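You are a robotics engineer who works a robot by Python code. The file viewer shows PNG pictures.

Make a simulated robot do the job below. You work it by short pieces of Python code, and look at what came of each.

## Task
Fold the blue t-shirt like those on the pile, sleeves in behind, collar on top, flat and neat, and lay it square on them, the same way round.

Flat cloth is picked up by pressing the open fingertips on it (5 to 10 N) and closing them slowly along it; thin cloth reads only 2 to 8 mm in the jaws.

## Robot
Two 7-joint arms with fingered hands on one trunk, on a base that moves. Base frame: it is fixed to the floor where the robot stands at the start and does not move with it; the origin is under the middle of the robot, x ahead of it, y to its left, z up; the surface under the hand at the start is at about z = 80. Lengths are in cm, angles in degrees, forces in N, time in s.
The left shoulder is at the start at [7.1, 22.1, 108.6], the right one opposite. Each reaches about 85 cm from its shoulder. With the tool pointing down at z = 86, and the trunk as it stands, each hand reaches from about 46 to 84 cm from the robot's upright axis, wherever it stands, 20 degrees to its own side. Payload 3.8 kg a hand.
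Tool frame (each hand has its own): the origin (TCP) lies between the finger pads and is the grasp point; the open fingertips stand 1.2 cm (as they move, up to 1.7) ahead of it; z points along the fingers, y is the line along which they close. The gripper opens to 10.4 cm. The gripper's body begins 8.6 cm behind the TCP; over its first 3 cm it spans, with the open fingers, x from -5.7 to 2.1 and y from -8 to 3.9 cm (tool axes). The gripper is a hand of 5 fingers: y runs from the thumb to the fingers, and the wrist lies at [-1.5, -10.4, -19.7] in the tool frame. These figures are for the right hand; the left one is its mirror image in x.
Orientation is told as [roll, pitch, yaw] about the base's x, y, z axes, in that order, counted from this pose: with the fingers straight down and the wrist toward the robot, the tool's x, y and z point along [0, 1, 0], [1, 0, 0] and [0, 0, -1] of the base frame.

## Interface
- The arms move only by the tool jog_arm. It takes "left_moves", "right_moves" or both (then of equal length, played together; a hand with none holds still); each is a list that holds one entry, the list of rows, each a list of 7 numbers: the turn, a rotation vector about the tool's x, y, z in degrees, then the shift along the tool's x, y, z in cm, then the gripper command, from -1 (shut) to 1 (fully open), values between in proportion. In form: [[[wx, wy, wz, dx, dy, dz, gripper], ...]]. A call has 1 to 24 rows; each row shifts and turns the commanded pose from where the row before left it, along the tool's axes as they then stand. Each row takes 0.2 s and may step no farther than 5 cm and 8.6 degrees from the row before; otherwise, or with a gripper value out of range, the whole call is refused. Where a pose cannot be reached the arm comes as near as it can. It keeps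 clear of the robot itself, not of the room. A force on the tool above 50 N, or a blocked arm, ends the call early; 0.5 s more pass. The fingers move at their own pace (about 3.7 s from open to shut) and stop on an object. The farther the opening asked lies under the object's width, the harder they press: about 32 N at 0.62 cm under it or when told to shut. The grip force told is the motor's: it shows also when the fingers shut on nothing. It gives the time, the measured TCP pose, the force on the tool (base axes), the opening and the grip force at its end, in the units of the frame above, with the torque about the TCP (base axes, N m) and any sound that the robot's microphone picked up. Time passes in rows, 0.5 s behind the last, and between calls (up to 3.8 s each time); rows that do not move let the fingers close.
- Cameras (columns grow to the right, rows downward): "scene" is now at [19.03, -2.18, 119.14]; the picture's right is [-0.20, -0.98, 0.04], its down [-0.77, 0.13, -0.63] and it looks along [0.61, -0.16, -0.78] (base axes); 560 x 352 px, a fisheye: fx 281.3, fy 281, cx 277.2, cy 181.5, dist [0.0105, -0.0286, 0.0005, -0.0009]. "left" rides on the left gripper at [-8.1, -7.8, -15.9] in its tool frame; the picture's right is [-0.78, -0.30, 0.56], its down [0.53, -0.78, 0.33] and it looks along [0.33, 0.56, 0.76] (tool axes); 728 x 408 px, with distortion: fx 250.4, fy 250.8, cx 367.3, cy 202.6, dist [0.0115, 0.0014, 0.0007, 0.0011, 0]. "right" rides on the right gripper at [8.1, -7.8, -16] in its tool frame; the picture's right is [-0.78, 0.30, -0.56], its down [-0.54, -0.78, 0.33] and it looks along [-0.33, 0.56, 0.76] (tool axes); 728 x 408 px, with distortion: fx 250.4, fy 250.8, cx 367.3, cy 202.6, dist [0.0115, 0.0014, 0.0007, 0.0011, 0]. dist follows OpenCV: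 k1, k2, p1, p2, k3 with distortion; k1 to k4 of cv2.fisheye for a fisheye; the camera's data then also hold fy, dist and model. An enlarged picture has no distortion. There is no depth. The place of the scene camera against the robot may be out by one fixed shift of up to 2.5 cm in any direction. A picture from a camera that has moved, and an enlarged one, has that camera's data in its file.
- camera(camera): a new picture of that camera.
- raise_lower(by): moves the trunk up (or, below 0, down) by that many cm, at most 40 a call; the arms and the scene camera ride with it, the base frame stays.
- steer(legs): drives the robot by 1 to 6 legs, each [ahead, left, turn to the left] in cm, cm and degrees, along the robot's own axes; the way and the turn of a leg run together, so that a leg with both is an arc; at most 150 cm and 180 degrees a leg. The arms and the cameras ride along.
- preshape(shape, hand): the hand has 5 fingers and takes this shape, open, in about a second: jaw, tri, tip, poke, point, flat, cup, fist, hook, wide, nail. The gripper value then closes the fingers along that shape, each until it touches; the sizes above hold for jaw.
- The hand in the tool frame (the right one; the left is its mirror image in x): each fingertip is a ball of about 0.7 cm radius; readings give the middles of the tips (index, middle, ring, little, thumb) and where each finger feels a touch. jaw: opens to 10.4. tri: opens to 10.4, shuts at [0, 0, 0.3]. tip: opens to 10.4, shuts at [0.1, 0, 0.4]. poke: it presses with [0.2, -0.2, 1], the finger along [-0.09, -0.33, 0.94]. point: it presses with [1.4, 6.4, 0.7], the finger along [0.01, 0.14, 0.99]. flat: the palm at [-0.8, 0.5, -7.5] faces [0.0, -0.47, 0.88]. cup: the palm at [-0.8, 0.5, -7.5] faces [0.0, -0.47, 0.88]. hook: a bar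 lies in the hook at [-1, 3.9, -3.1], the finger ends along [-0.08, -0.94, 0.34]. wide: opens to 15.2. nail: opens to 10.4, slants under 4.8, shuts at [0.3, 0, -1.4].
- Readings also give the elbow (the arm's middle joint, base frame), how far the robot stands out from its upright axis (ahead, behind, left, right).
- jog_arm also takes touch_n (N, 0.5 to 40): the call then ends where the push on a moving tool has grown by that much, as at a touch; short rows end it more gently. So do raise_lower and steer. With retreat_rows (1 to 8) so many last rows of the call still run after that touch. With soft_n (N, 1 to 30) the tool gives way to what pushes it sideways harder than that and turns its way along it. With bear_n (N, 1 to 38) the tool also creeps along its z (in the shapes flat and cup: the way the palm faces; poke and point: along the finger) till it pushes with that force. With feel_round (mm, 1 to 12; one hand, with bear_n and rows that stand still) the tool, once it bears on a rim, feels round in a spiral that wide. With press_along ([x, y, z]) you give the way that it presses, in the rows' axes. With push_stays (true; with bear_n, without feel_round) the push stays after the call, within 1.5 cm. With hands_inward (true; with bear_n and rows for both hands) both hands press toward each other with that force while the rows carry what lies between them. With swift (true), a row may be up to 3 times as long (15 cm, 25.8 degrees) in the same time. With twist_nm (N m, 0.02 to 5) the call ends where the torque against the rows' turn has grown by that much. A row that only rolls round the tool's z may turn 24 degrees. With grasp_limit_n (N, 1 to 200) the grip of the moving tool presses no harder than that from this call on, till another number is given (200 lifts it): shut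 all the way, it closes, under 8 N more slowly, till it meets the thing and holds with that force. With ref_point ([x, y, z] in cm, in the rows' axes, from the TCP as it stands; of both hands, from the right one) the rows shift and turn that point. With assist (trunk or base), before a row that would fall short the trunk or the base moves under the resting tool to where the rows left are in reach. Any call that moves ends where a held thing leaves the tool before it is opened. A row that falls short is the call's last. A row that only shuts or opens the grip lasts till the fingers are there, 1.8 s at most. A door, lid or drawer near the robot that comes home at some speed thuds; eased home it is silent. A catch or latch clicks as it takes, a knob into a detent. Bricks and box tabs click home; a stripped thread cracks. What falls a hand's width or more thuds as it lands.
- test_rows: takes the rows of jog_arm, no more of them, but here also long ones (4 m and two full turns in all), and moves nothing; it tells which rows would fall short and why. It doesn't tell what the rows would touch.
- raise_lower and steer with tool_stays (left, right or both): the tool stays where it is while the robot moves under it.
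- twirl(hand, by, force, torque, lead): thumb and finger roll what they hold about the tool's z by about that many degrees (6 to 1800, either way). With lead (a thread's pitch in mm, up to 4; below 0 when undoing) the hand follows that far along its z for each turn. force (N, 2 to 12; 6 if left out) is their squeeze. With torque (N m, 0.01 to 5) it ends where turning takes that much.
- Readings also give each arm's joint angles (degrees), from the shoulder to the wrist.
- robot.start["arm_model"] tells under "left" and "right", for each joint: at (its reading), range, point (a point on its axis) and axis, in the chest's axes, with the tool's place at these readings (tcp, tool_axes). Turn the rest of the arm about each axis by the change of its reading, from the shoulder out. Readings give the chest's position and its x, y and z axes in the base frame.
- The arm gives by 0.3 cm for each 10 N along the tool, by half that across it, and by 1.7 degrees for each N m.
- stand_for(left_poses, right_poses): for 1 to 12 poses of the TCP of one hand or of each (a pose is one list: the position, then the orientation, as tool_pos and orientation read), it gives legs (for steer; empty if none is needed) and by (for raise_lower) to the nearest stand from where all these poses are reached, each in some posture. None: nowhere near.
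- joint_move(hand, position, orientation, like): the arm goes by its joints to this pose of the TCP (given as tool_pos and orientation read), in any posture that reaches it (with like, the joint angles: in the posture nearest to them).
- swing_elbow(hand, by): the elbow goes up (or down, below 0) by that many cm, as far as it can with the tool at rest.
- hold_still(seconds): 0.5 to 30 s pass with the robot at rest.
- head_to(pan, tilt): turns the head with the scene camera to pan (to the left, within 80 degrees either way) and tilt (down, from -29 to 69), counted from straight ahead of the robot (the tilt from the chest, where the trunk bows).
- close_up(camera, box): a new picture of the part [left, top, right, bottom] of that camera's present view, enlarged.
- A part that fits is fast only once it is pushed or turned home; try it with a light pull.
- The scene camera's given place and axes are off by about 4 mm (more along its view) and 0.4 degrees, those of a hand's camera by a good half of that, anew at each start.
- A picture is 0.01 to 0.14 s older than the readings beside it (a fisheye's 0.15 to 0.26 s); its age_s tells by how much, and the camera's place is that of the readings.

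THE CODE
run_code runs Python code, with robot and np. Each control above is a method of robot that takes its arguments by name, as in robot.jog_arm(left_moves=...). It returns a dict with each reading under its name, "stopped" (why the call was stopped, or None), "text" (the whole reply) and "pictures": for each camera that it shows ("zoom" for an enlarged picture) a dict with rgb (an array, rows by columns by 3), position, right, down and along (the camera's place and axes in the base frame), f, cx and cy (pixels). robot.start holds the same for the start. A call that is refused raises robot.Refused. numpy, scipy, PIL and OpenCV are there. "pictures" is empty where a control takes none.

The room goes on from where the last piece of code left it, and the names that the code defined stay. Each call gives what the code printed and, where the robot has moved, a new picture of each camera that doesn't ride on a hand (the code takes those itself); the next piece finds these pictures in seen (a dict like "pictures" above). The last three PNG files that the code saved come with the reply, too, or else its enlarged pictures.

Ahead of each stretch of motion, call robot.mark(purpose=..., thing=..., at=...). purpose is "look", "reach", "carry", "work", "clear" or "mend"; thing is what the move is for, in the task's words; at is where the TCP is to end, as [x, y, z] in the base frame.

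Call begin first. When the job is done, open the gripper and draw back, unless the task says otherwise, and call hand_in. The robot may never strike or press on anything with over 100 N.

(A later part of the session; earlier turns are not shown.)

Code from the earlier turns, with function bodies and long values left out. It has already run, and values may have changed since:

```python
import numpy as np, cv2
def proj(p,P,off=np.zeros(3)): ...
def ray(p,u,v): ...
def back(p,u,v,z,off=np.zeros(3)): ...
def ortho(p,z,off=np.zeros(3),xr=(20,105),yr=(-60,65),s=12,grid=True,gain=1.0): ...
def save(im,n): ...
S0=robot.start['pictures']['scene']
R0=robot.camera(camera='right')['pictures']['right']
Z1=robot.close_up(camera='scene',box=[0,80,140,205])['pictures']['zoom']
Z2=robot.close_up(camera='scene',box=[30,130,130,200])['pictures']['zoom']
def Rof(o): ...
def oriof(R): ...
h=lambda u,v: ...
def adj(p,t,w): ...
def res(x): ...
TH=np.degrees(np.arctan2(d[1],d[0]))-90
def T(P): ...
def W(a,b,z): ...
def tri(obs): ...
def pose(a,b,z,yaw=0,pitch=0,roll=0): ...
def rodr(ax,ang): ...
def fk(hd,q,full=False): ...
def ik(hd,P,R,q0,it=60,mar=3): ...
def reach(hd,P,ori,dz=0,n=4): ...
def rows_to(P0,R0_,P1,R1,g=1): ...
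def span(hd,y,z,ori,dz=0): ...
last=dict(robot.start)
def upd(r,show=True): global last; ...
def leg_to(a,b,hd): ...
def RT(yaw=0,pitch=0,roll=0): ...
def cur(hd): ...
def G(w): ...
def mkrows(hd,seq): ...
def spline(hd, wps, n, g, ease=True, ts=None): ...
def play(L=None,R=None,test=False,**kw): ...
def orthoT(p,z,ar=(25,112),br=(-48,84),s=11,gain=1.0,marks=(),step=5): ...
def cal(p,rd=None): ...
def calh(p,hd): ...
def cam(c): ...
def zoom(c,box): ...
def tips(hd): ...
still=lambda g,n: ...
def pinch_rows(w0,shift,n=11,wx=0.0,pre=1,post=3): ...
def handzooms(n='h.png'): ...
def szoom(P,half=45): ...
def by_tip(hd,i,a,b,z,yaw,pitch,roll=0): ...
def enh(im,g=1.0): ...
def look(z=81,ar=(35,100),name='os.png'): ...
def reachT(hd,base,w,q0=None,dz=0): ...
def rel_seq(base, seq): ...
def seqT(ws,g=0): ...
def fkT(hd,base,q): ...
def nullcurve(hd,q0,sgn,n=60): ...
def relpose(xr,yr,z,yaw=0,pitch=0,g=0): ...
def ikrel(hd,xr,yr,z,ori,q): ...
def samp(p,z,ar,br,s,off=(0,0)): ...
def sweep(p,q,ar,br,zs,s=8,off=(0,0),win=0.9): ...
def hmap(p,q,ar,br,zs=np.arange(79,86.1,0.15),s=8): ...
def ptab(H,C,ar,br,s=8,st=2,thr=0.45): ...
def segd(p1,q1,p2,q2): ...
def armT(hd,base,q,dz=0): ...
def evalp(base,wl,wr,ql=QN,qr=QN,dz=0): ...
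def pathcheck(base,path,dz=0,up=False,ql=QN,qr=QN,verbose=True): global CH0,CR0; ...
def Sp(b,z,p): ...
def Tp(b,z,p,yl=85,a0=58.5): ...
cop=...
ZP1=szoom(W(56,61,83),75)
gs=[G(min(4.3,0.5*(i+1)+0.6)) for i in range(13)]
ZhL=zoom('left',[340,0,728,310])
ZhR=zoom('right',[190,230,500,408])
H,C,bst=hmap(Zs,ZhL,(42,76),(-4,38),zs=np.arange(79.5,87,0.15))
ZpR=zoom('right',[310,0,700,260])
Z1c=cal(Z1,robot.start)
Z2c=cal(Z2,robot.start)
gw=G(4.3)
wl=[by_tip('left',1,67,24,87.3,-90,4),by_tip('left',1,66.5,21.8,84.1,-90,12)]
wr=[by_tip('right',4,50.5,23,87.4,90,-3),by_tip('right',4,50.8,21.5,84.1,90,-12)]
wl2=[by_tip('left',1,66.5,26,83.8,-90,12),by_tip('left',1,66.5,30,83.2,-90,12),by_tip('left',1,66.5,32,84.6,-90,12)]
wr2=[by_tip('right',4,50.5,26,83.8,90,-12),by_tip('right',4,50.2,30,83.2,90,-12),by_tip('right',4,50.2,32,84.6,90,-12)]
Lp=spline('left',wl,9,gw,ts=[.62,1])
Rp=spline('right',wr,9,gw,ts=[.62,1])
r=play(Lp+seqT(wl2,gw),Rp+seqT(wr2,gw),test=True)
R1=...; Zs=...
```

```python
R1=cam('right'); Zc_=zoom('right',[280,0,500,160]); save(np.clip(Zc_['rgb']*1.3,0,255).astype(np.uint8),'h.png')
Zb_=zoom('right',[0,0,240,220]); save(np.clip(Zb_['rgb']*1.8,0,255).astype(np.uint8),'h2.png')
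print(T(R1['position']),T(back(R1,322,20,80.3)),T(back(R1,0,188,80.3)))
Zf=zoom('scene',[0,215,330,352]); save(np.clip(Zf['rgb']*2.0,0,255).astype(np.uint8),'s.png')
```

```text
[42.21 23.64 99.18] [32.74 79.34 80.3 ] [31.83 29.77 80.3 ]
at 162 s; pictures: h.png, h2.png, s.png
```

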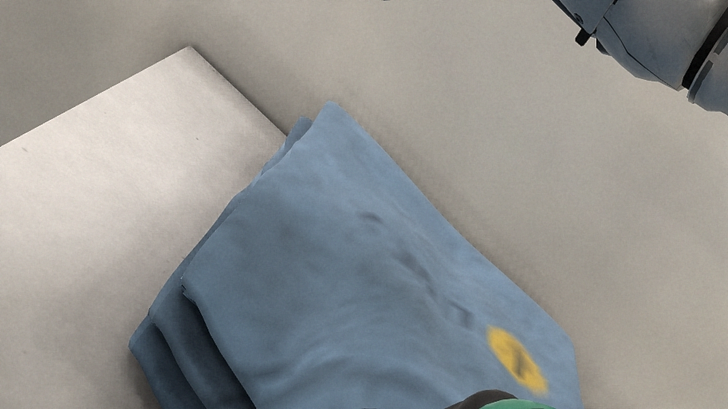

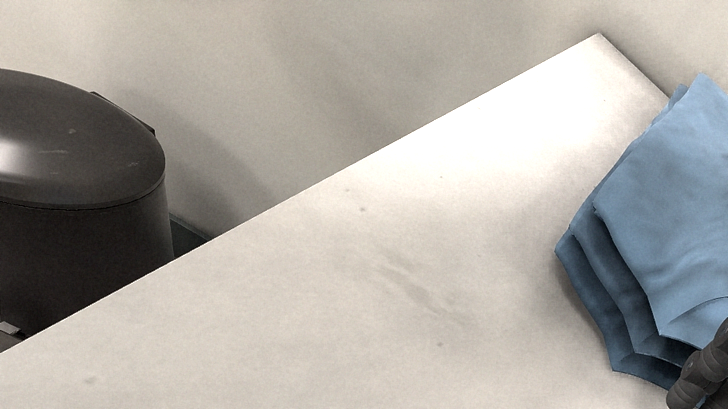

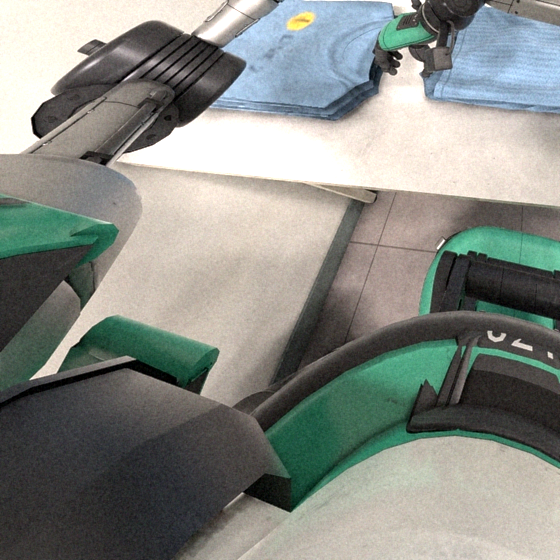

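```python
Rold={**R0,**{k:ZpR[k] for k in('position','right','down','along')}}
print('pedal',T(back(Rold,118,80,4)),'bin base',T(back(Rold,150,88,0)),T(back(Rold,186,68,0)))
print('bin lid',tri([(Zb_,80,208),(Zb_,164,170)])[0] if False else [T(back(Zb_,164,165,z)) for z in (35,45,55)])
print('skirting',T(back(Zf,366,202,0)),T(back(Zf,297,372,0)))
print('skirting S0',T(back(cal(S0,robot.start),104,292,0)),T(back(cal(S0,robot.start),88,350,0)))
P,e=tri([(Z1c,56,346),(Zc_,331,101)]); print('pile near-left',T(P),e)
P,e=tri([(Z1c,72,367),(Zc_,306,118)]); print('2nd',T(P),e)
for z in (80.0,80.3): print(z,T(back(Zc_,189,46,z)),T(back(Zc_,286,134,z)),T(back(Zf,120,163,z)))
for z in (83.5,84,84.5): print(z,T(back(Zc_,331,101,z)),T(back(Z1c,56,346,z)),T(back(ZpR,459,120,z)))
```

```text
pedal [-13.92  54.07   4.  ] bin base [-8.87 58.58  0.  ] [-5.88 72.19  0.  ]
bin lid [array([-3.11, 71.3 , 35.  ]), array([ 3.95, 63.88, 45.  ]), array([11.01, 56.45, 55.  ])]
skirting [35.7  81.02  0.  ] [-10.39  81.06   0.  ]
skirting S0 [36.74 81.46  0.  ] [ 5.89 81.33  0.  ]
pile near-left [42.77 79.76 84.36] [np.float64(0.18331383463828468), np.float64(0.18331383463828438)]
2nd [41.97 79.98 82.12] [np.float64(0.23260867418366526), np.float64(0.23260867418368136)]
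80.0 [32.32 80.77 80.  ] [41.53 81.22 80.  ] [30.59 80.89 80.  ]
80.3 [32.47 79.88 80.3 ] [41.54 80.32 80.3 ] [30.55 80.39 80.3 ]
83.5 [42.92 83.65 83.5 ] [43.15 81.24 83.5 ] [72.   80.26 83.5 ]
84 [42.89 81.74 84.  ] [42.81 80.17 84.  ] [71.3  79.12 84.  ]
84.5 [42.87 79.83 84.5 ] [42.47 79.11 84.5 ] [70.61 77.99 84.5 ]
at 162 s; pictures: none, as the robot has not moved
```

```python
def Tp(b,z,p,yl=85,a0=58.7,yr=90): return ((a0-11.1,b,z,yl,p,0),(a0+11.1,b,z,yr,p,0))
for hdg in (45,50,55):
  for ab,bb in [(9,-18),(9,-22),(6,-20)]:
    ql,qr=pathcheck((ab,bb,hdg),[Tp(1,82,-8),Tp(3,82,-8),Tp(5,100,-12),Tp(5,120,-25),Tp(10,110,-15,a0=57.5)])
    pathcheck((11,bb+42,hdg+3),[Tp(50,110,-15,a0=56.5),Tp(63,98,-12,a0=56.5),Tp(77,88,-20,a0=56.5,yl=88)],ql=ql,qr=qr)
```

```text
(9, -18, 45) 0 False 0.0/0.0 m4/47 d22 eb13 | 0.0/0.0 m5/49 d22 eb15 | 0.0/0.0 m3/47 d22 eb14 | 0.0/0.0 m3/35 d22 eb4 | 0.0/0.0 m12/38 d22 eb11
(11, 24, 48) 0 False 0.0/0.0 m12/39 d22 eb52 | 0.0/0.0 m23/50 d22 eb60 | 0.0/0.0 m9/40 d22 eb63
(9, -22, 45) 0 False 0.0/0.0 m3/51 d22 eb13 | 0.0/0.0 m5/54 d22 eb14 | 0.0/0.0 m3/46 d22 eb13 | 0.0/0.0 m3/37 d22 eb3 | 0.0/0.0 m11/39 d22 eb10
(11, 20, 48) 0 False 0.0/0.0 m10/39 d22 eb52 | 0.0/0.0 m26/51 d22 eb59 | 0.0/0.1 m13/9 d20 eb62
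(6, -20, 45) 0 False 0.0/0.0 m3/57 d22 eb11 | 0.0/0.0 m4/59 d22 eb13 | 0.0/0.0 m3/45 d22 eb12 | 0.1/0.0 m3/35 d22 eb2 | 0.0/0.0 m11/38 d22 eb10
(11, 22, 48) 0 False 0.0/0.0 m9/40 d22 eb53 | 0.0/0.0 m25/51 d22 eb61 | 0.0/0.0 m13/34 d22 eb64
(9, -18, 50) 0 False 0.7/0.0 m3/43 d21 eb14 | 0.0/0.0 m3/45 d22 eb14 | 0.0/0.0 m3/46 d22 eb13 | 0.5/0.0 m3/34 d22 eb4 | 0.0/0.0 m10/37 d22 eb11
(11, 24, 53) 0 False 0.0/0.0 m9/39 d22 eb52 | 0.0/0.0 m24/49 d22 eb60 | 0.0/0.0 m15/49 d22 eb64
(9, -22, 50) 0 False 0.0/0.0 m3/47 d22 eb11 | 0.0/0.0 m5/49 d22 eb13 | 0.0/0.0 m3/48 d22 eb12 | 0.0/0.0 m3/36 d22 eb2 | 0.0/0.0 m11/38 d22 eb10
(11, 20, 53) 0 False 0.0/0.0 m9/39 d22 eb51 | 0.0/0.0 m25/50 d22 eb59 | 0.0/0.0 m17/37 d22 eb61
(6, -20, 50) 0 False 0.8/0.0 m3/52 d22 eb11 | 0.0/0.0 m3/55 d22 eb11 | 0.0/0.0 m3/46 d22 eb11 | 1.3/0.0 m3/34 d22 eb4 | 0.0/0.0 m7/37 d22 eb10
(11, 22, 53) 0 False 0.0/0.0 m4/40 d22 eb54 | 0.0/0.0 m20/50 d22 eb61 | 0.0/0.0 m22/45 d22 eb64
(9, -18, 55) 0 False 2.2/0.0 m3/40 d20 eb14 | 1.2/0.0 m3/41 d21 eb14 | 0.5/0.0 m3/42 d22 eb12 | 1.7/0.0 m3/32 d23 eb5 | 0.0/0.0 m8/36 d22 eb11
(11, 24, 58) 0 False 0.0/0.0 m6/40 d22 eb52 | 0.0/0.0 m20/48 d22 eb60 | 0.0/0.0 m20/57 d22 eb63
(9, -22, 55) 0 False 0.3/0.0 m3/43 d22 eb10 | 0.0/0.0 m4/46 d22 eb11 | 0.0/0.0 m3/46 d22 eb10 | 0.4/0.0 m3/34 d22 eb2 | 0.0/0.0 m9/37 d22 eb9
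(11, 20, 58) 0 False 0.0/0.0 m7/40 d22 eb51 | 0.0/0.0 m23/49 d22 eb58 | 0.0/0.0 m24/49 d22 eb61
(6, -20, 55) 0 False 2.5/0.0 m3/49 d23 eb12 | 1.6/0.0 m3/51 d23 eb12 | 1.2/0.0 m3/49 d22 eb11 | 2.8/0.0 m3/32 d23 eb5 | 0.0/0.0 m5/36 d22 eb10
(11, 22, 58) 0 False 0.0/0.0 m3/41 d22 eb53 | 0.0/0.0 m19/49 d22 eb60 | 0.0/0.0 m24/54 d22 eb63
at 162 s; pictures: none, as the robot has not moved
```

```python
stand=(9,-20,45)
def mapw(base,w):
    P,R,_=rel_seq(base,seqT([w]))[0]; o=oriof(R); return tuple(T(P))+(o[2]-TH,o[1],o[0])
tl=mapw(stand,(47,5,93,55,-4,0)); tr=mapw(stand,(69.8,-1,93,90,-6,0)); print(tl,tr)
gp=G(5.0)
Lp=spline('left',[(65,34,90,-84,10,0),(57,22,94,-45,3,0),tl],24,gp,ts=[.15,.55,1]); Rp=spline('right',[(50.5,31,90.5,88,-10,0),(55,8,94,65,-8,0),tr],24,gp,ts=[.15,.55,1])
print(np.abs(np.array(mkrows('left',Lp))[:,:3]).max(),np.linalg.norm(np.array(mkrows('right',Rp))[:,3:6],axis=1).max())
def rel2(ws): return rel_seq(stand,seqT(ws,gp))
fl=[Tp(1,86,-8),Tp(1,82,-8),Tp(3,82,-8),Tp(5,100,-12),Tp(5,120,-25),Tp(10,110,-15,a0=57.5)]
r=play(Lp,Rp,test=True)
r=play([Lp[i] for i in (3,8,13,18,23)]+rel2([p[0] for p in fl]),[Rp[i] for i in (3,8,13,18,23)]+rel2([p[1] for p in fl]),test=True)
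print([T(back(Zf,421,305,z)) for z in (15,30)],[T(back(Zf,500,226,z)) for z in (15,30)],[T(back(Zf,445,255,z)) for z in (50,60,75)])
```

```text
(np.float64(50.44448547369533), np.float64(1.3017658997628434), np.float64(93.0), np.float64(5.57280110199941), np.float64(-3.999999999999993), np.float64(0.0)) (np.float64(60.716437156217296), np.float64(-19.919143803450506), np.float64(93.0), np.float64(40.57280110199943), np.float64(-5.999999999999996), np.float64(0.0))
7.274997373062174 4.411245416415959
every row is in reach
left fingertips at the last pose, as now bent (base frame): [[51.0, -15.7, 93.0], [51.3, -14.0, 93.0], [51.8, -12.5, 93.3], [52.2, -11.0, 94.6], [45.4, -13.8, 92.7]]
right fingertips at the last pose, as now bent (base frame): [[53.9, -36.3, 92.9], [54.6, -37.8, 93.0], [55.2, -39.4, 93.4], [55.9, -40.7, 94.6], [48.9, -39.0, 92.4]]
every row is in reach
left fingertips at the last pose, as now bent (base frame): [[55.6, -11.8, 110.5], [55.1, -10.1, 110.5], [54.7, -8.6, 110.8], [54.1, -7.2, 112.1], [50.1, -12.9, 109.1]]
right fingertips at the last pose, as now bent (base frame): [[63.5, -30.9, 110.4], [64.2, -32.5, 110.5], [64.8, -34.1, 110.9], [65.2, -35.5, 112.1], [58.6, -33.6, 109.0]]
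[array([ 9.8 , 42.21, 15.  ]), array([12.01, 38.05, 30.  ])] [array([31.58, 20.05, 15.  ]), array([30.69, 19.04, 30.  ])] [array([23.1, 29.6, 50. ]), array([23.42, 27.25, 60.  ]), array([23.9 , 23.71, 75.  ])]
at 162 s; pictures: scene
```

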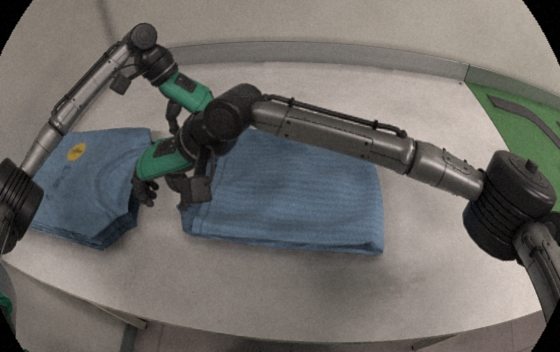

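```python
robot.mark(purpose='reach',thing='fold of the folded blue t-shirt',at=list(W(69.8,0.7,88)))
play(Lp,Rp)
r=upd(robot.steer(legs=[leg_to(8,-19,45)]))
r=upd(robot.head_to(pan=-8,tilt=30),False)
print(last['left_joint angles'],last['right_joint angles'],last['stands out'])
L1=cam('left');R1=cam('right')
save(np.vstack([np.clip(L1['rgb']*1.4,0,255).astype(np.uint8),np.clip(R1['rgb']*1.3,0,255).astype(np.uint8)]),'h.png')
save(np.hstack([orthoT(L1,81.7,ar=(38,80),br=(-8,38),s=15,gain=1.4),orthoT(R1,81.7,ar=(38,80),br=(-8,38),s=15,gain=1.3)]),'o.png')
```

```text
t 167.2 stopped: None
  left [50.48  1.26 93.16] [ 0.   -3.8   5.67] F [-0.4  0.1 -0.2] w 4.88 g 0.0 elb [ 45.08  33.52 107.1 ]
  right [ 60.7  -19.96  93.04] [ 0.1  -6.1  40.77] F [0.  0.  0.3] w 4.98 g 0.1 elb [ 20.52 -37.15 107.39]
  base [ 6.74 13.91] -4.43 chest [ 10.32  13.33 109.56]
t 170.0 stopped: None
  left [45.39  7.44 93.16] [-0.1  -3.8  56.07] F [-0.4  0.  -0.1] w 4.88 g 0.1 elb [ 17.1   23.84 107.09]
  right [68.29  1.85 93.06] [ 0.1  -6.   91.27] F [0.  0.  0.4] w 4.98 g 0.0 elb [ 56.01 -40.11 107.4 ]
  base [  8.2 -17.9] 46.07 chest [ 10.52 -15.83 109.52]
[98.1, 7.0, -81.3, 109.8, 48.4, -111.4, 101.3] [89.1, 74.9, -70.2, 99.2, 105.2, -57.8, -25.5] [62.0, 35.0, 35.0, 56.0]
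at 171 s; pictures: scene, h.png, o.png
```

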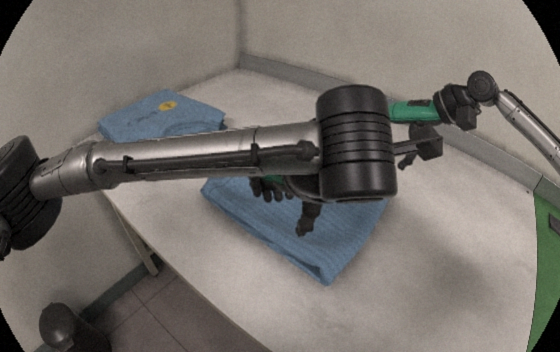

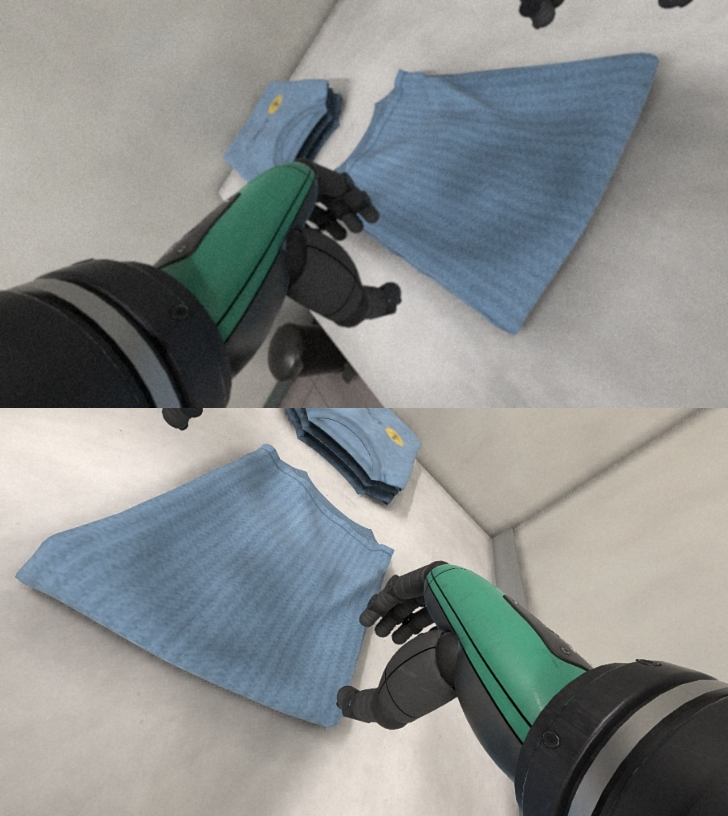

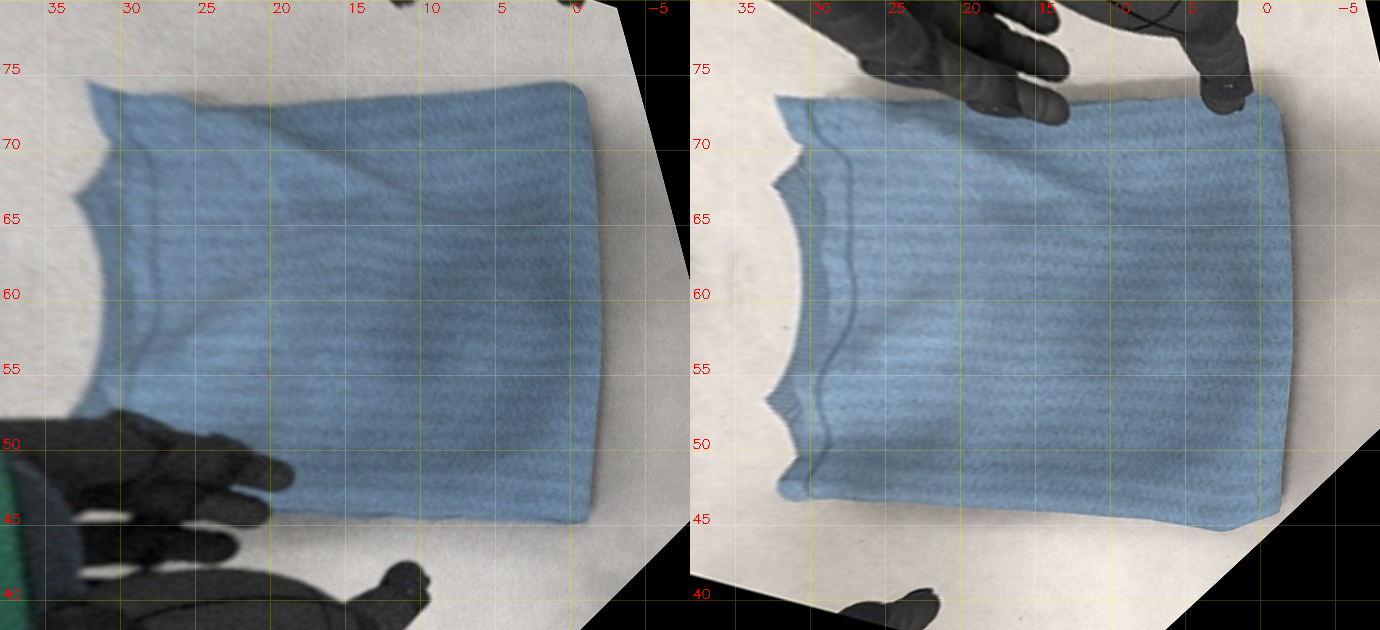

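```python
Lp=spline('left',[(48,1.0,87.5,82,-8,0),(48.2,0.6,82.7,86,-8.5,0)],13,gp); Rp=spline('right',[(70.2,0.6,87.5,90,-8,0),(70.3,0.6,82.7,90,-8.5,0)],13,gp)
r=play(Lp,Rp,test=True)
if 'every row is in reach' in r['text']:
    play(Lp,Rp)
    r=upd(robot.jog_arm(left_moves=[still(gp,6)],right_moves=[still(gp,6)],bear_n=7))
    print(cop('left'),cop('right')); print(tips('left')); print(tips('right')); print(last['left_joint angles'])
    handzooms(); save(np.hstack([szoom(cur('left')[0],45)['rgb'],szoom(cur('right')[0],35)['rgb']]),'s.png')
```

```text
every row is in reach
left fingertips at the last pose, as now bent (base frame): [[47.7, -11.7, 82.8], [46.2, -11.1, 82.8], [44.7, -10.5, 83.1], [43.2, -9.8, 84.5], [44.7, -17.3, 82.0]]
right fingertips at the last pose, as now bent (base frame): [[67.4, -18.0, 82.7], [69.0, -18.6, 82.7], [70.6, -19.1, 83.2], [72.0, -19.6, 84.4], [66.0, -24.4, 81.9]]
t 174.1 stopped: None
  left [48.27  0.6  82.75] [ 0.   -8.2  86.17] F [ 0.  -0.1  0.1] w 4.88 g 0.1 elb [ 24.93  12.29 106.51]
  right [70.31  0.65 82.63] [ 0.   -8.5  89.97] F [0.  0.  0.7] w 4.98 g 0.0 elb [ 55.54 -40.92 105.21]
  base [  8.19 -17.88] 45.97 chest [ 10.58 -15.86 109.46]
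t 175.8 stopped: None
  left [48.22  0.68 81.78] [-0.1  -8.2  86.07] F [-1.  -0.3  5.2] w 5.05 g 0.1 elb [ 24.79  12.36 106.01]
  right [70.24  0.7  82.  ] [-0.2  -8.4  89.97] F [ 0.1 -1.3  6.3] w 5.05 g 0.0 elb [ 55.56 -40.71 104.99]
  base [  8.2  -17.89] 45.97 chest [ 10.45 -15.94 109.48]
('y', np.float64(-0.96), 'x', np.float64(-0.34)) ('y', np.float64(-2.91), 'x', np.float64(-0.09))
[[48.99  3.87 81.8 ]
 [47.38  3.98 81.9 ]
 [45.61  4.19 82.33]
 [44.15  4.33 83.5 ]
 [47.9  -2.55 81.03]]
[[69.75  3.94 82.08]
 [71.35  3.94 82.04]
 [73.03  3.93 82.49]
 [74.56  3.93 83.71]
 [70.33 -2.53 81.2 ]]
[97.7, -20.1, -101.6, 79.9, 58.0, -114.1, 137.0]
at 176 s; pictures: scene, h.png, s.png
```

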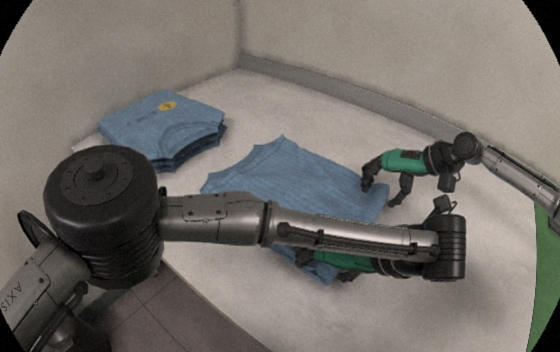

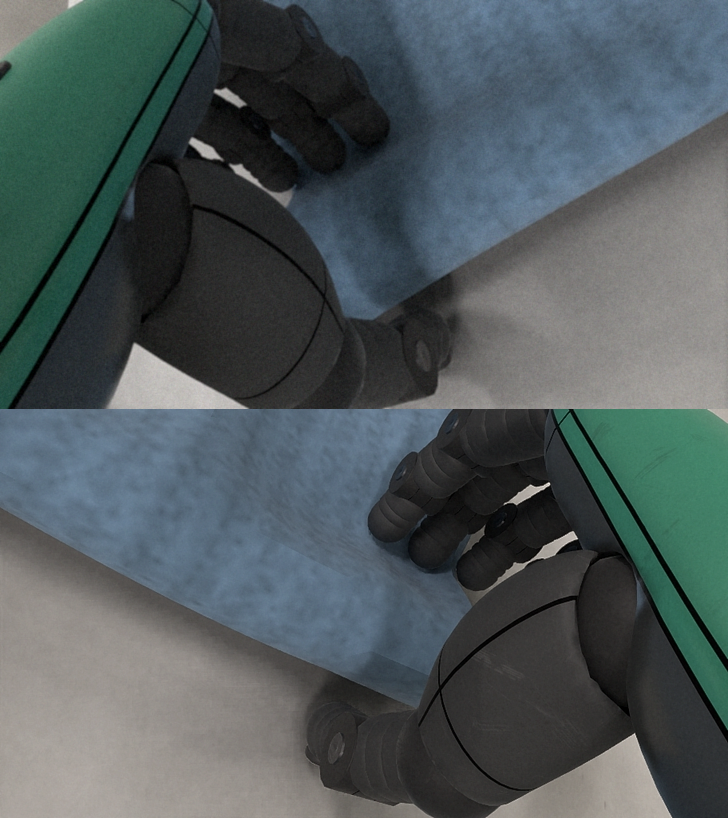

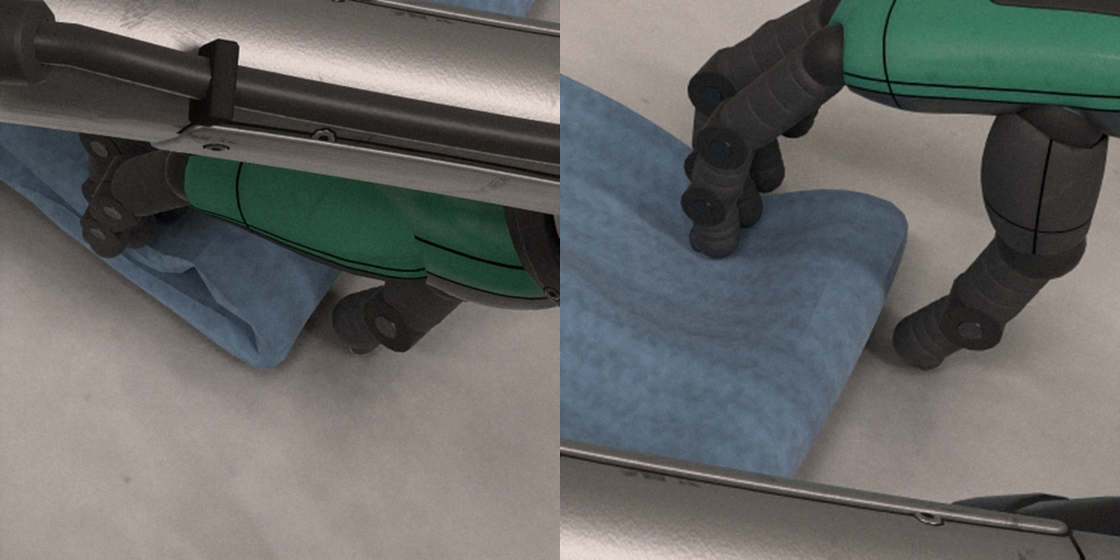

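```python
robot.mark(purpose='work',thing='pinch the fold of the blue t-shirt',at=list(W(70.3,2.7,82)))
r=upd(robot.jog_arm(left_moves=[pinch_rows(5.0,1.9,n=12,wx=0.0,pre=2,post=3)],right_moves=[pinch_rows(5.0,1.9,n=12,wx=1.6,pre=2,post=3)],bear_n=7))
handzooms(); save(np.hstack([szoom(cur('left')[0],45)['rgb'],szoom(cur('right')[0],35)['rgb']]),'s.png')
print(last['left_fingertips'],last['right_fingertips'])
```

```text
t 179.8 stopped: None
  left [48.4   2.62 81.73] [-0.3  -8.8  85.97] F [ 1.5 -1.7  6.9] w 1.06 g 32.1 elb [ 24.37  13.59 106.09]
  right [70.19  2.79 81.96] [-0.3  -7.5  90.17] F [ 0.4 -0.6  7. ] w 1.06 g 32.5 elb [ 56.24 -38.89 104.41]
  base [  8.2  -17.89] 45.97 chest [ 10.47 -15.96 109.48]
[[-0.43, 1.48, 0.44], [1.12, 1.29, 0.22], [2.84, 0.99, 0.01], [4.32, 1.1, -1.21], [-0.19, -0.23, -0.02]] [[0.46, 1.42, 0.4], [-0.99, 1.22, 0.31], [-2.78, 1.03, 0.0], [-4.32, 1.1, -1.17], [0.24, -0.54, -0.02]]
at 180 s; pictures: scene, h.png, s.png
```

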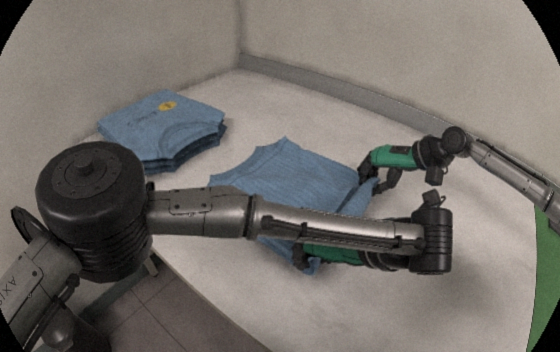

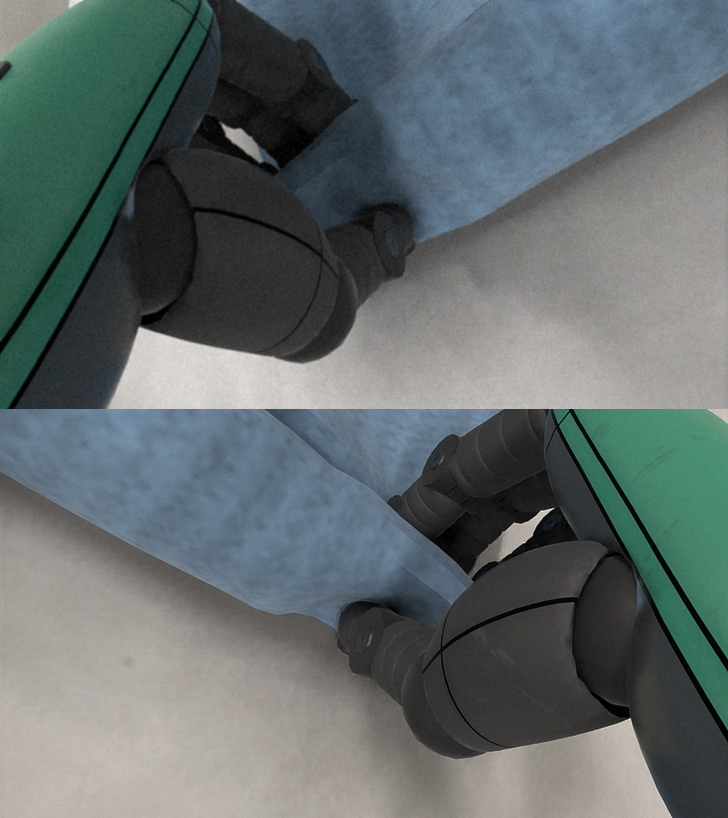

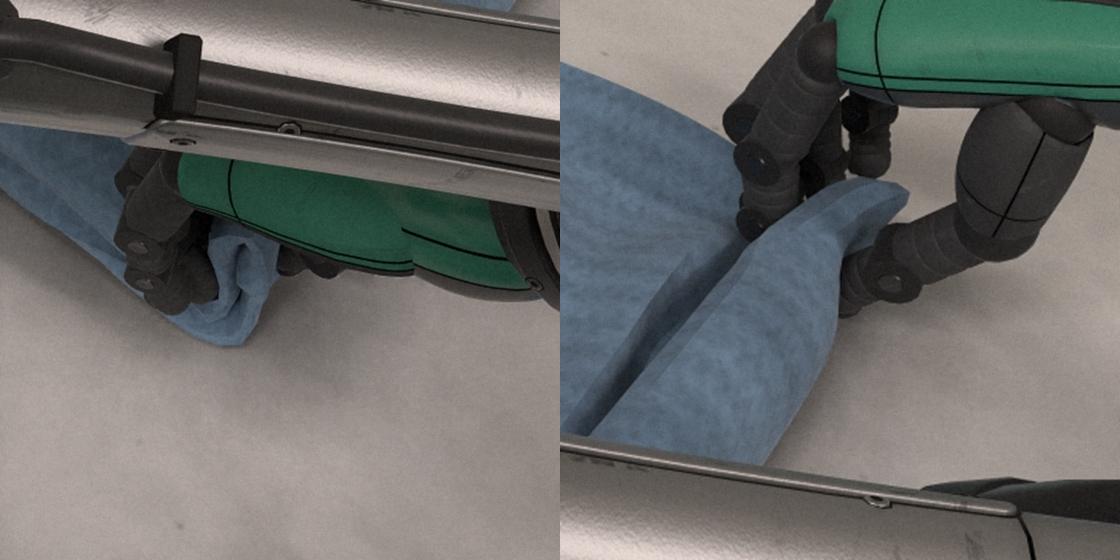

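```python
robot.mark(purpose='carry',thing='folded blue t-shirt, turned collar up onto the pile',at=list(W(67.5,76,88)))
def Tq(b,z,p,a0,yl=87): return ((a0-10.95,b,z,yl,p,0),(a0+10.95,b,z,90,p,0))
ws=[Tq(5,90,-9,59.2),Tq(8,103,-13,58.8),Tq(9,115,-20,58.3)]
Lp=spline('left',[w[0] for w in ws],20,-1); Rp=spline('right',[w[1] for w in ws],20,-1)
r=play(Lp,Rp,test=True)
if 'every row is in reach' in r['text']:
    play(Lp,Rp)
    L1=cam('left');R1=cam('right')
    save(np.vstack([np.clip(L1['rgb']*1.5,0,255).astype(np.uint8),np.clip(R1['rgb']*1.4,0,255).astype(np.uint8)]),'h.png')
    Zs=szoom(W(58,9,96),135); save(np.clip(Zs['rgb']*1.3,0,255).astype(np.uint8),'s.png')
```

```text
every row is in reach
left fingertips at the last pose, as now bent (base frame): [[48.8, -4.7, 114.8], [47.4, -4.4, 114.8], [45.7, -4.2, 115.0], [44.2, -3.9, 116.2], [48.1, -6.3, 114.6]]
right fingertips at the last pose, as now bent (base frame): [[69.3, -11.4, 114.6], [70.5, -12.0, 114.6], [71.8, -12.8, 114.7], [73.2, -13.7, 115.9], [68.7, -13.1, 114.3]]
t 184.7 stopped: None
  left [ 47.46   9.23 114.64] [  0.3  -19.6   86.87] F [-0.3 -0.1 -0.9] w 0.96 g 31.8 elb [ 17.17  10.26 128.8 ]
  right [ 69.5    9.27 114.49] [  0.5  -19.2   89.87] F [ 0.   0.3 -0.3] w 0.59 g 32.2 elb [ 58.15 -31.55 111.79]
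  base [  8.19 -17.88] 45.97 chest [ 10.55 -15.88 109.51]
at 185 s; pictures: scene, h.png, s.png
```

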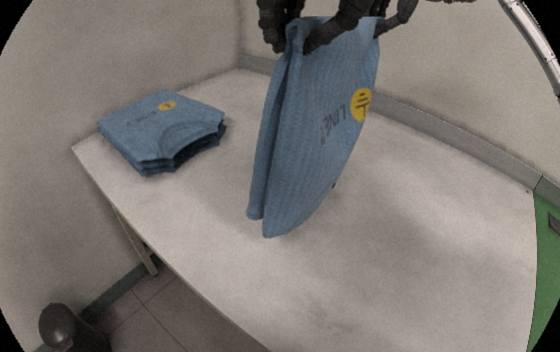

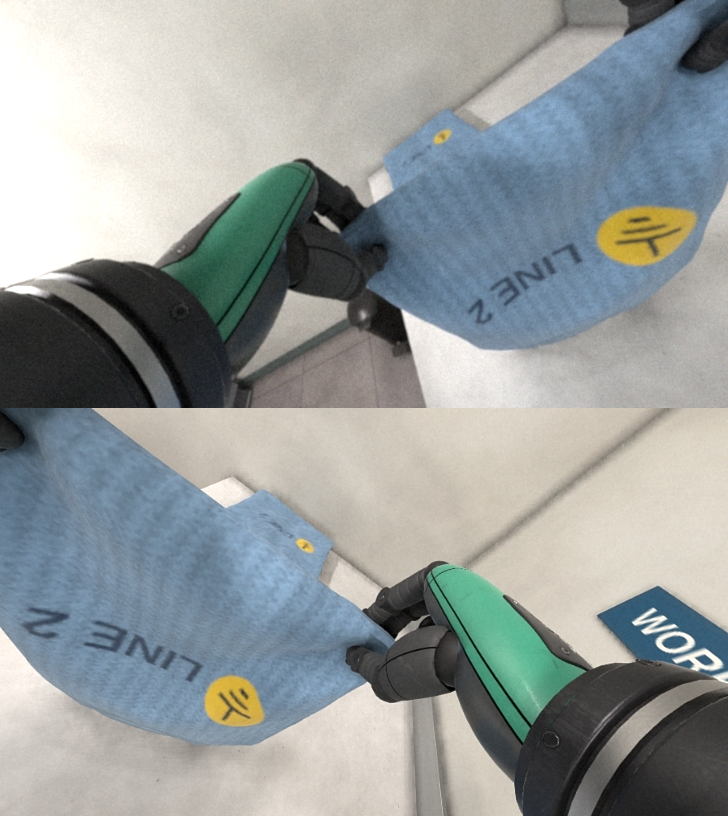

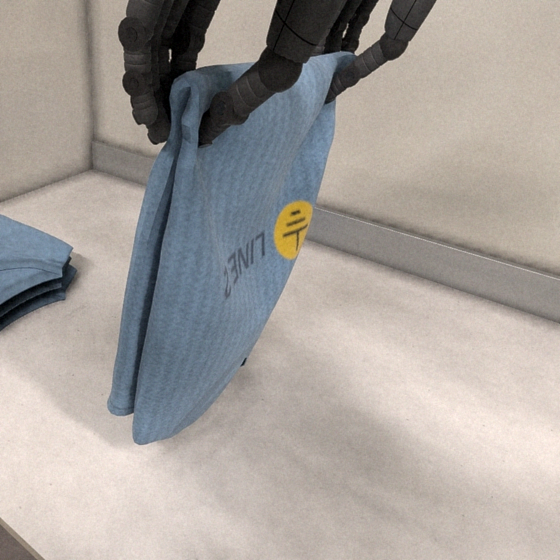

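```python
Zs2=zoom('scene',[235,160,345,255]); save(np.clip(Zs2['rgb']*1.4,0,255).astype(np.uint8),'s.png')
Zl=zoom('left',[430,240,728,408]); Zr=zoom('right',[0,220,330,408])
save(np.vstack([np.clip(Zl['rgb']*1.5,0,255).astype(np.uint8),np.clip(Zr['rgb']*1.3,0,255).astype(np.uint8)]),'h.png')
print(T(Zs['position']),T(L1['position']),T(R1['position']))
for z in (80.3,82,84,86): print(z,T(back(Zs,141,443,z)),T(back(Zs,119,414,z)),T(back(Zs,243,364,z)))
```

```text
[ 23.62  -6.25 122.1 ] [ 54.87  -3.86 127.34] [ 61.59  -3.43 126.78]
80.3 [47.9  13.15 80.3 ] [49.58 18.09 80.3 ] [67.77 10.63 80.3 ]
82 [46.91 12.36 82.  ] [48.53 17.1  82.  ] [65.98  9.95 82.  ]
84 [45.75 11.43 84.  ] [47.28 15.94 84.  ] [63.87  9.14 84.  ]
86 [44.59 10.5  86.  ] [46.04 14.77 86.  ] [61.75  8.33 86.  ]
at 185 s; pictures: s.png, h.png
```

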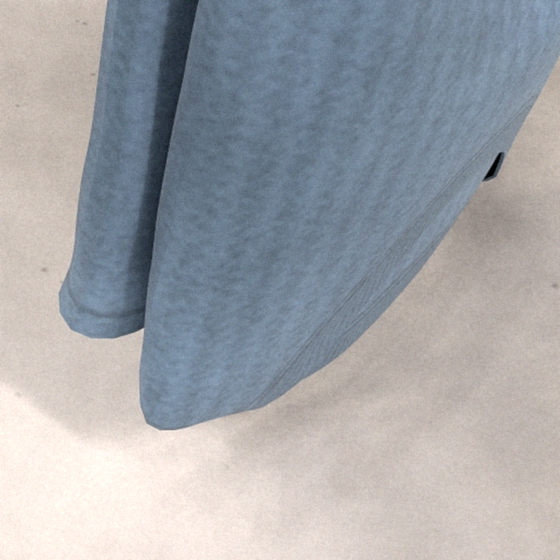

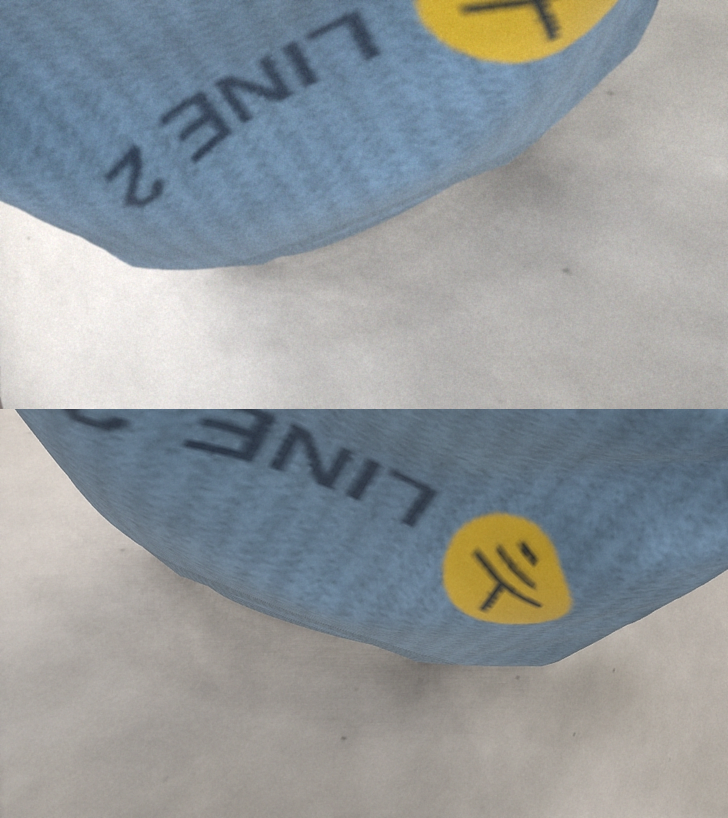

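```python
ws=[Tq(15,112.8,-17,57.6),Tq(22,108,-12,56.8)]
Lp=spline('left',[w[0] for w in ws],13,-1); Rp=spline('right',[w[1] for w in ws],13,-1)
r=play(Lp,Rp,test=True)
if 'every row is in reach' in r['text']:
    play(Lp,Rp)
    L1=cam('left');R1=cam('right')
    save(np.vstack([np.clip(L1['rgb']*1.5,0,255).astype(np.uint8),np.clip(R1['rgb']*1.4,0,255).astype(np.uint8)]),'h.png')
    Zs=szoom(W(57,17,92),120); save(np.clip(Zs['rgb']*1.3,0,255).astype(np.uint8),'s.png')
```

```text
every row is in reach
left fingertips at the last pose, as now bent (base frame): [[51.3, 8.1, 108.0], [49.8, 8.3, 108.0], [48.1, 8.4, 108.2], [46.6, 8.8, 109.4], [50.5, 6.3, 108.0]]
right fingertips at the last pose, as now bent (base frame): [[71.0, 1.6, 107.8], [72.6, 0.7, 107.9], [74.1, -0.5, 108.0], [75.5, -1.0, 109.4], [70.6, -0.3, 107.8]]
t 189.0 stopped: None
  left [ 45.8   22.04 108.01] [  0.1  -11.9   86.87] F [-0.4 -0.3 -0.5] w 0.96 g 32.1 elb [ 12.99  20.04 126.1 ]
  right [ 67.83  22.09 108.  ] [ -0.3  -12.3   89.87] F [ 0.4 -0.1 -0.2] w 0.56 g 32.4 elb [ 57.05 -20.19 112.39]
  base [  8.19 -17.88] 45.97 chest [ 10.54 -15.89 109.56]
at 189 s; pictures: scene, h.png, s.png
```

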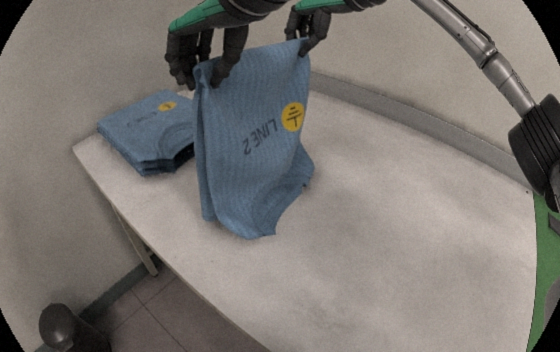

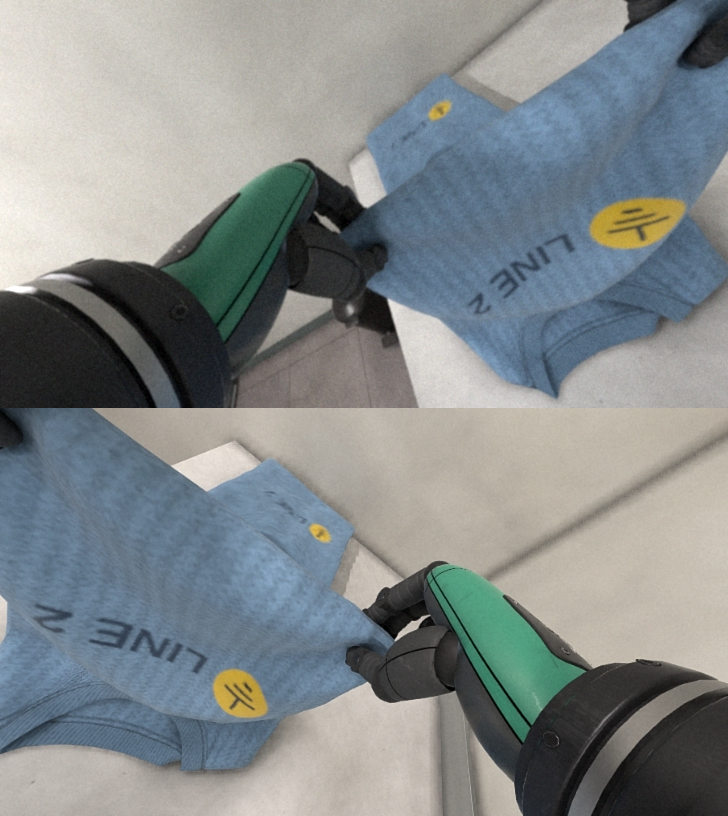

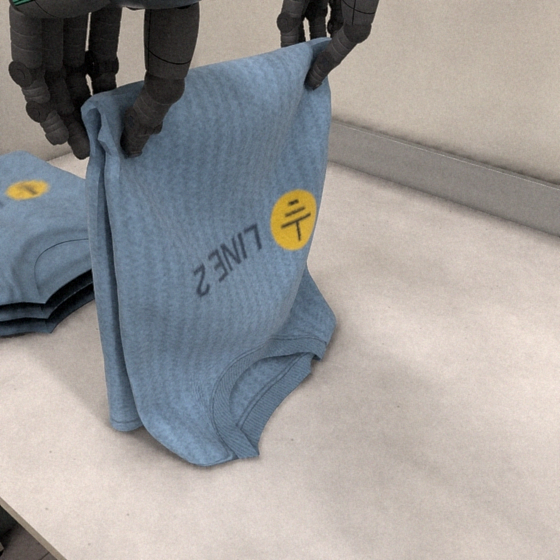

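```python
r=upd(robot.steer(legs=[leg_to(8,7,46)]))
Zs=szoom(W(57,43,92),120); save(np.clip(Zs['rgb']*1.3,0,255).astype(np.uint8),'s0.png')
r=upd(robot.steer(legs=[leg_to(11,21,49)],tool_stays='both'))
L1=cam('left');R1=cam('right')
save(np.vstack([np.clip(L1['rgb']*1.5,0,255).astype(np.uint8),np.clip(R1['rgb']*1.4,0,255).astype(np.uint8)]),'h.png')
Zs=szoom(W(57,43,92),120); save(np.clip(Zs['rgb']*1.3,0,255).astype(np.uint8),'s.png')
print(last['left_joint angles'],last['right_joint angles'],last['stands out'])
```

```text
t 192.0 stopped: None
  left [ 45.6   47.23 108.02] [  0.1  -11.9   86.97] F [-0.4 -0.3 -0.9] w 0.96 g 32.4 elb [ 12.76  45.12 126.1 ]
  right [ 67.63  47.33 107.96] [ -0.3  -12.2   89.97] F [-0.2  0.  -0.2] w 0.56 g 31.7 elb [ 56.89   4.99 112.3 ]
  base [8.5  7.25] 45.87 chest [ 10.41   9.28 109.56]
t 195.7 stopped: None
  left [ 45.73  46.86 108.03] [  0.1  -11.7   86.57] F [-0.2 -0.3 -0.6] w 0.96 g 32.0 elb [ 17.46  53.   127.39]
  right [ 67.75  46.91 107.97] [ -0.4  -12.2   90.17] F [-0.2  0.3 -0.6] w 0.56 g 31.5 elb [ 60.51   4.52 109.99]
  base [10.79 20.17] 49.17 chest [ 12.79  22.84 109.59]
[143.0, -6.0, -94.8, 89.3, 91.6, -112.5, 122.7] [101.4, 67.6, -62.0, 96.7, 101.9, -68.6, -11.0] [62.0, 38.0, 36.0, 55.0]
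at 196 s; pictures: scene, s0.png, h.png, s.png
```

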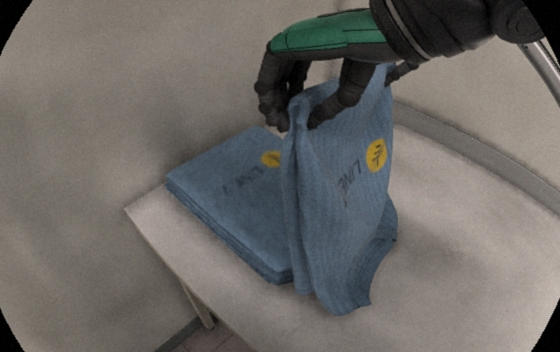

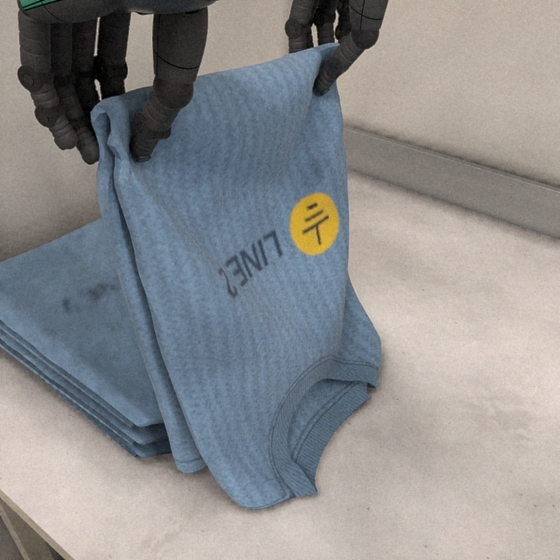

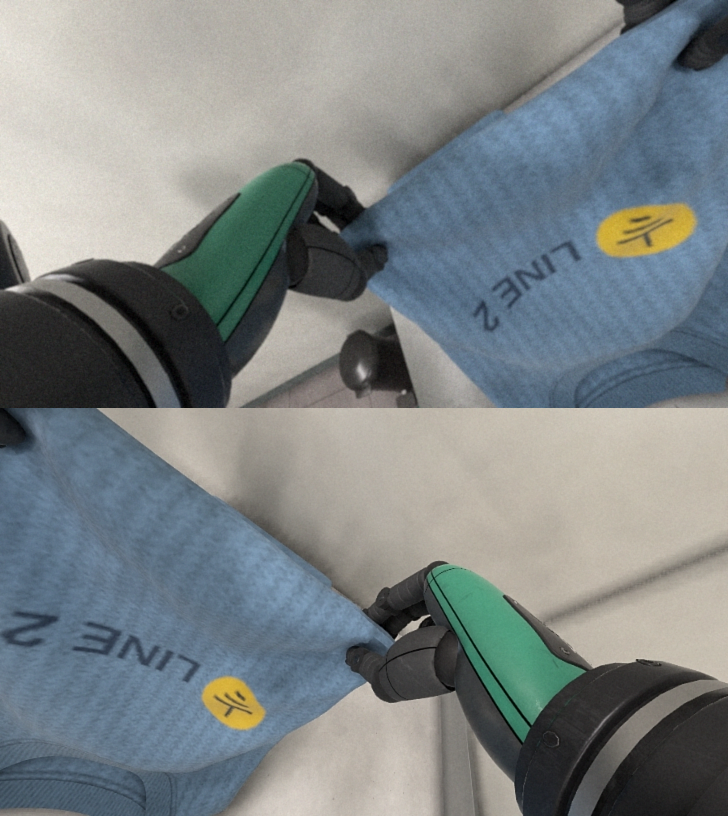

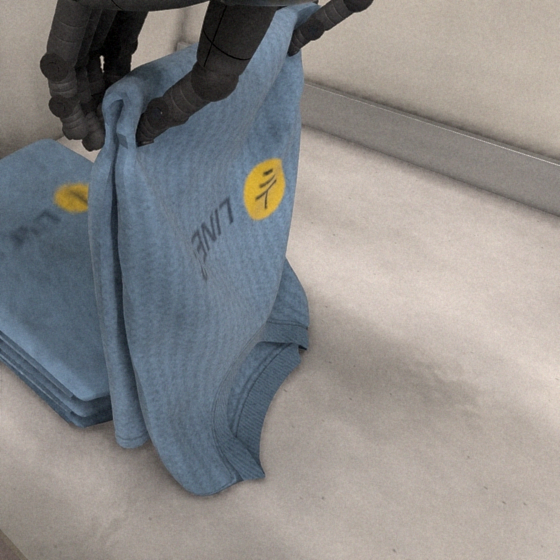

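```python
ws=[Tq(56,101.5,-9,56.6),Tq(64.5,95,-8,56.6),Tq(70.5,90.5,-12,56.6)]
Lp=spline('left',[w[0] for w in ws],18,-1); Rp=spline('right',[w[1] for w in ws],18,-1)
pathcheck((10.8,20.2,49.2),ws+[Tq(75,88,-18,56.6)],ql=np.array(last['left_joint angles']),qr=np.array(last['right_joint angles']))
w_=Tq(75,88,-18,56.6)
r=play(Lp+seqT([w_[0]],-1),Rp+seqT([w_[1]],-1),test=True)
if 'every row is in reach' in r['text']:
    play(Lp,Rp)
    L1=cam('left');R1=cam('right')
    save(np.vstack([np.clip(L1['rgb']*1.5,0,255).astype(np.uint8),np.clip(R1['rgb']*1.4,0,255).astype(np.uint8)]),'h.png')
    Zs=szoom(W(56,53,85),115); save(np.clip(Zs['rgb']*1.3,0,255).astype(np.uint8),'s.png')
    S5=cam('scene'); save(orthoT(S5,84.5,ar=(33,80),br=(28,84),s=18,gain=1.4),'os.png')
```

```text
(10.8, 20.2, 49.2) 0 False 0.0/0.0 m12/51 d21 eb59 | 0.0/0.0 m22/57 d21 eb62 | 0.0/0.0 m28/48 d21 eb63 | 0.0/0.0 m23/35 d21 eb64
every row is in reach
left fingertips at the last pose, as now bent (base frame): [[67.6, 58.4, 88.1], [66.2, 58.6, 88.1], [64.4, 58.7, 88.2], [63.0, 59.1, 89.4], [66.9, 56.7, 87.9]]
right fingertips at the last pose, as now bent (base frame): [[87.3, 52.0, 88.0], [88.9, 51.1, 88.0], [90.4, 49.9, 88.1], [91.8, 49.2, 89.4], [87.0, 50.0, 87.8]]
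t 200.2 stopped: None
  left [45.56 70.42 90.5 ] [  0.   -11.8   86.97] F [-0.4 -0.8  0. ] w 0.96 g 31.7 elb [ 13.28  63.42 119.3 ]
  right [67.52 70.49 90.52] [ -0.1  -11.9   90.17] F [ 0.  -0.4  0.5] w 0.56 g 31.3 elb [ 57.51  25.51 104.89]
  base [10.79 20.17] 49.17 chest [ 12.79  22.91 109.49]
at 200 s; pictures: scene, h.png, s.png, os.png
```

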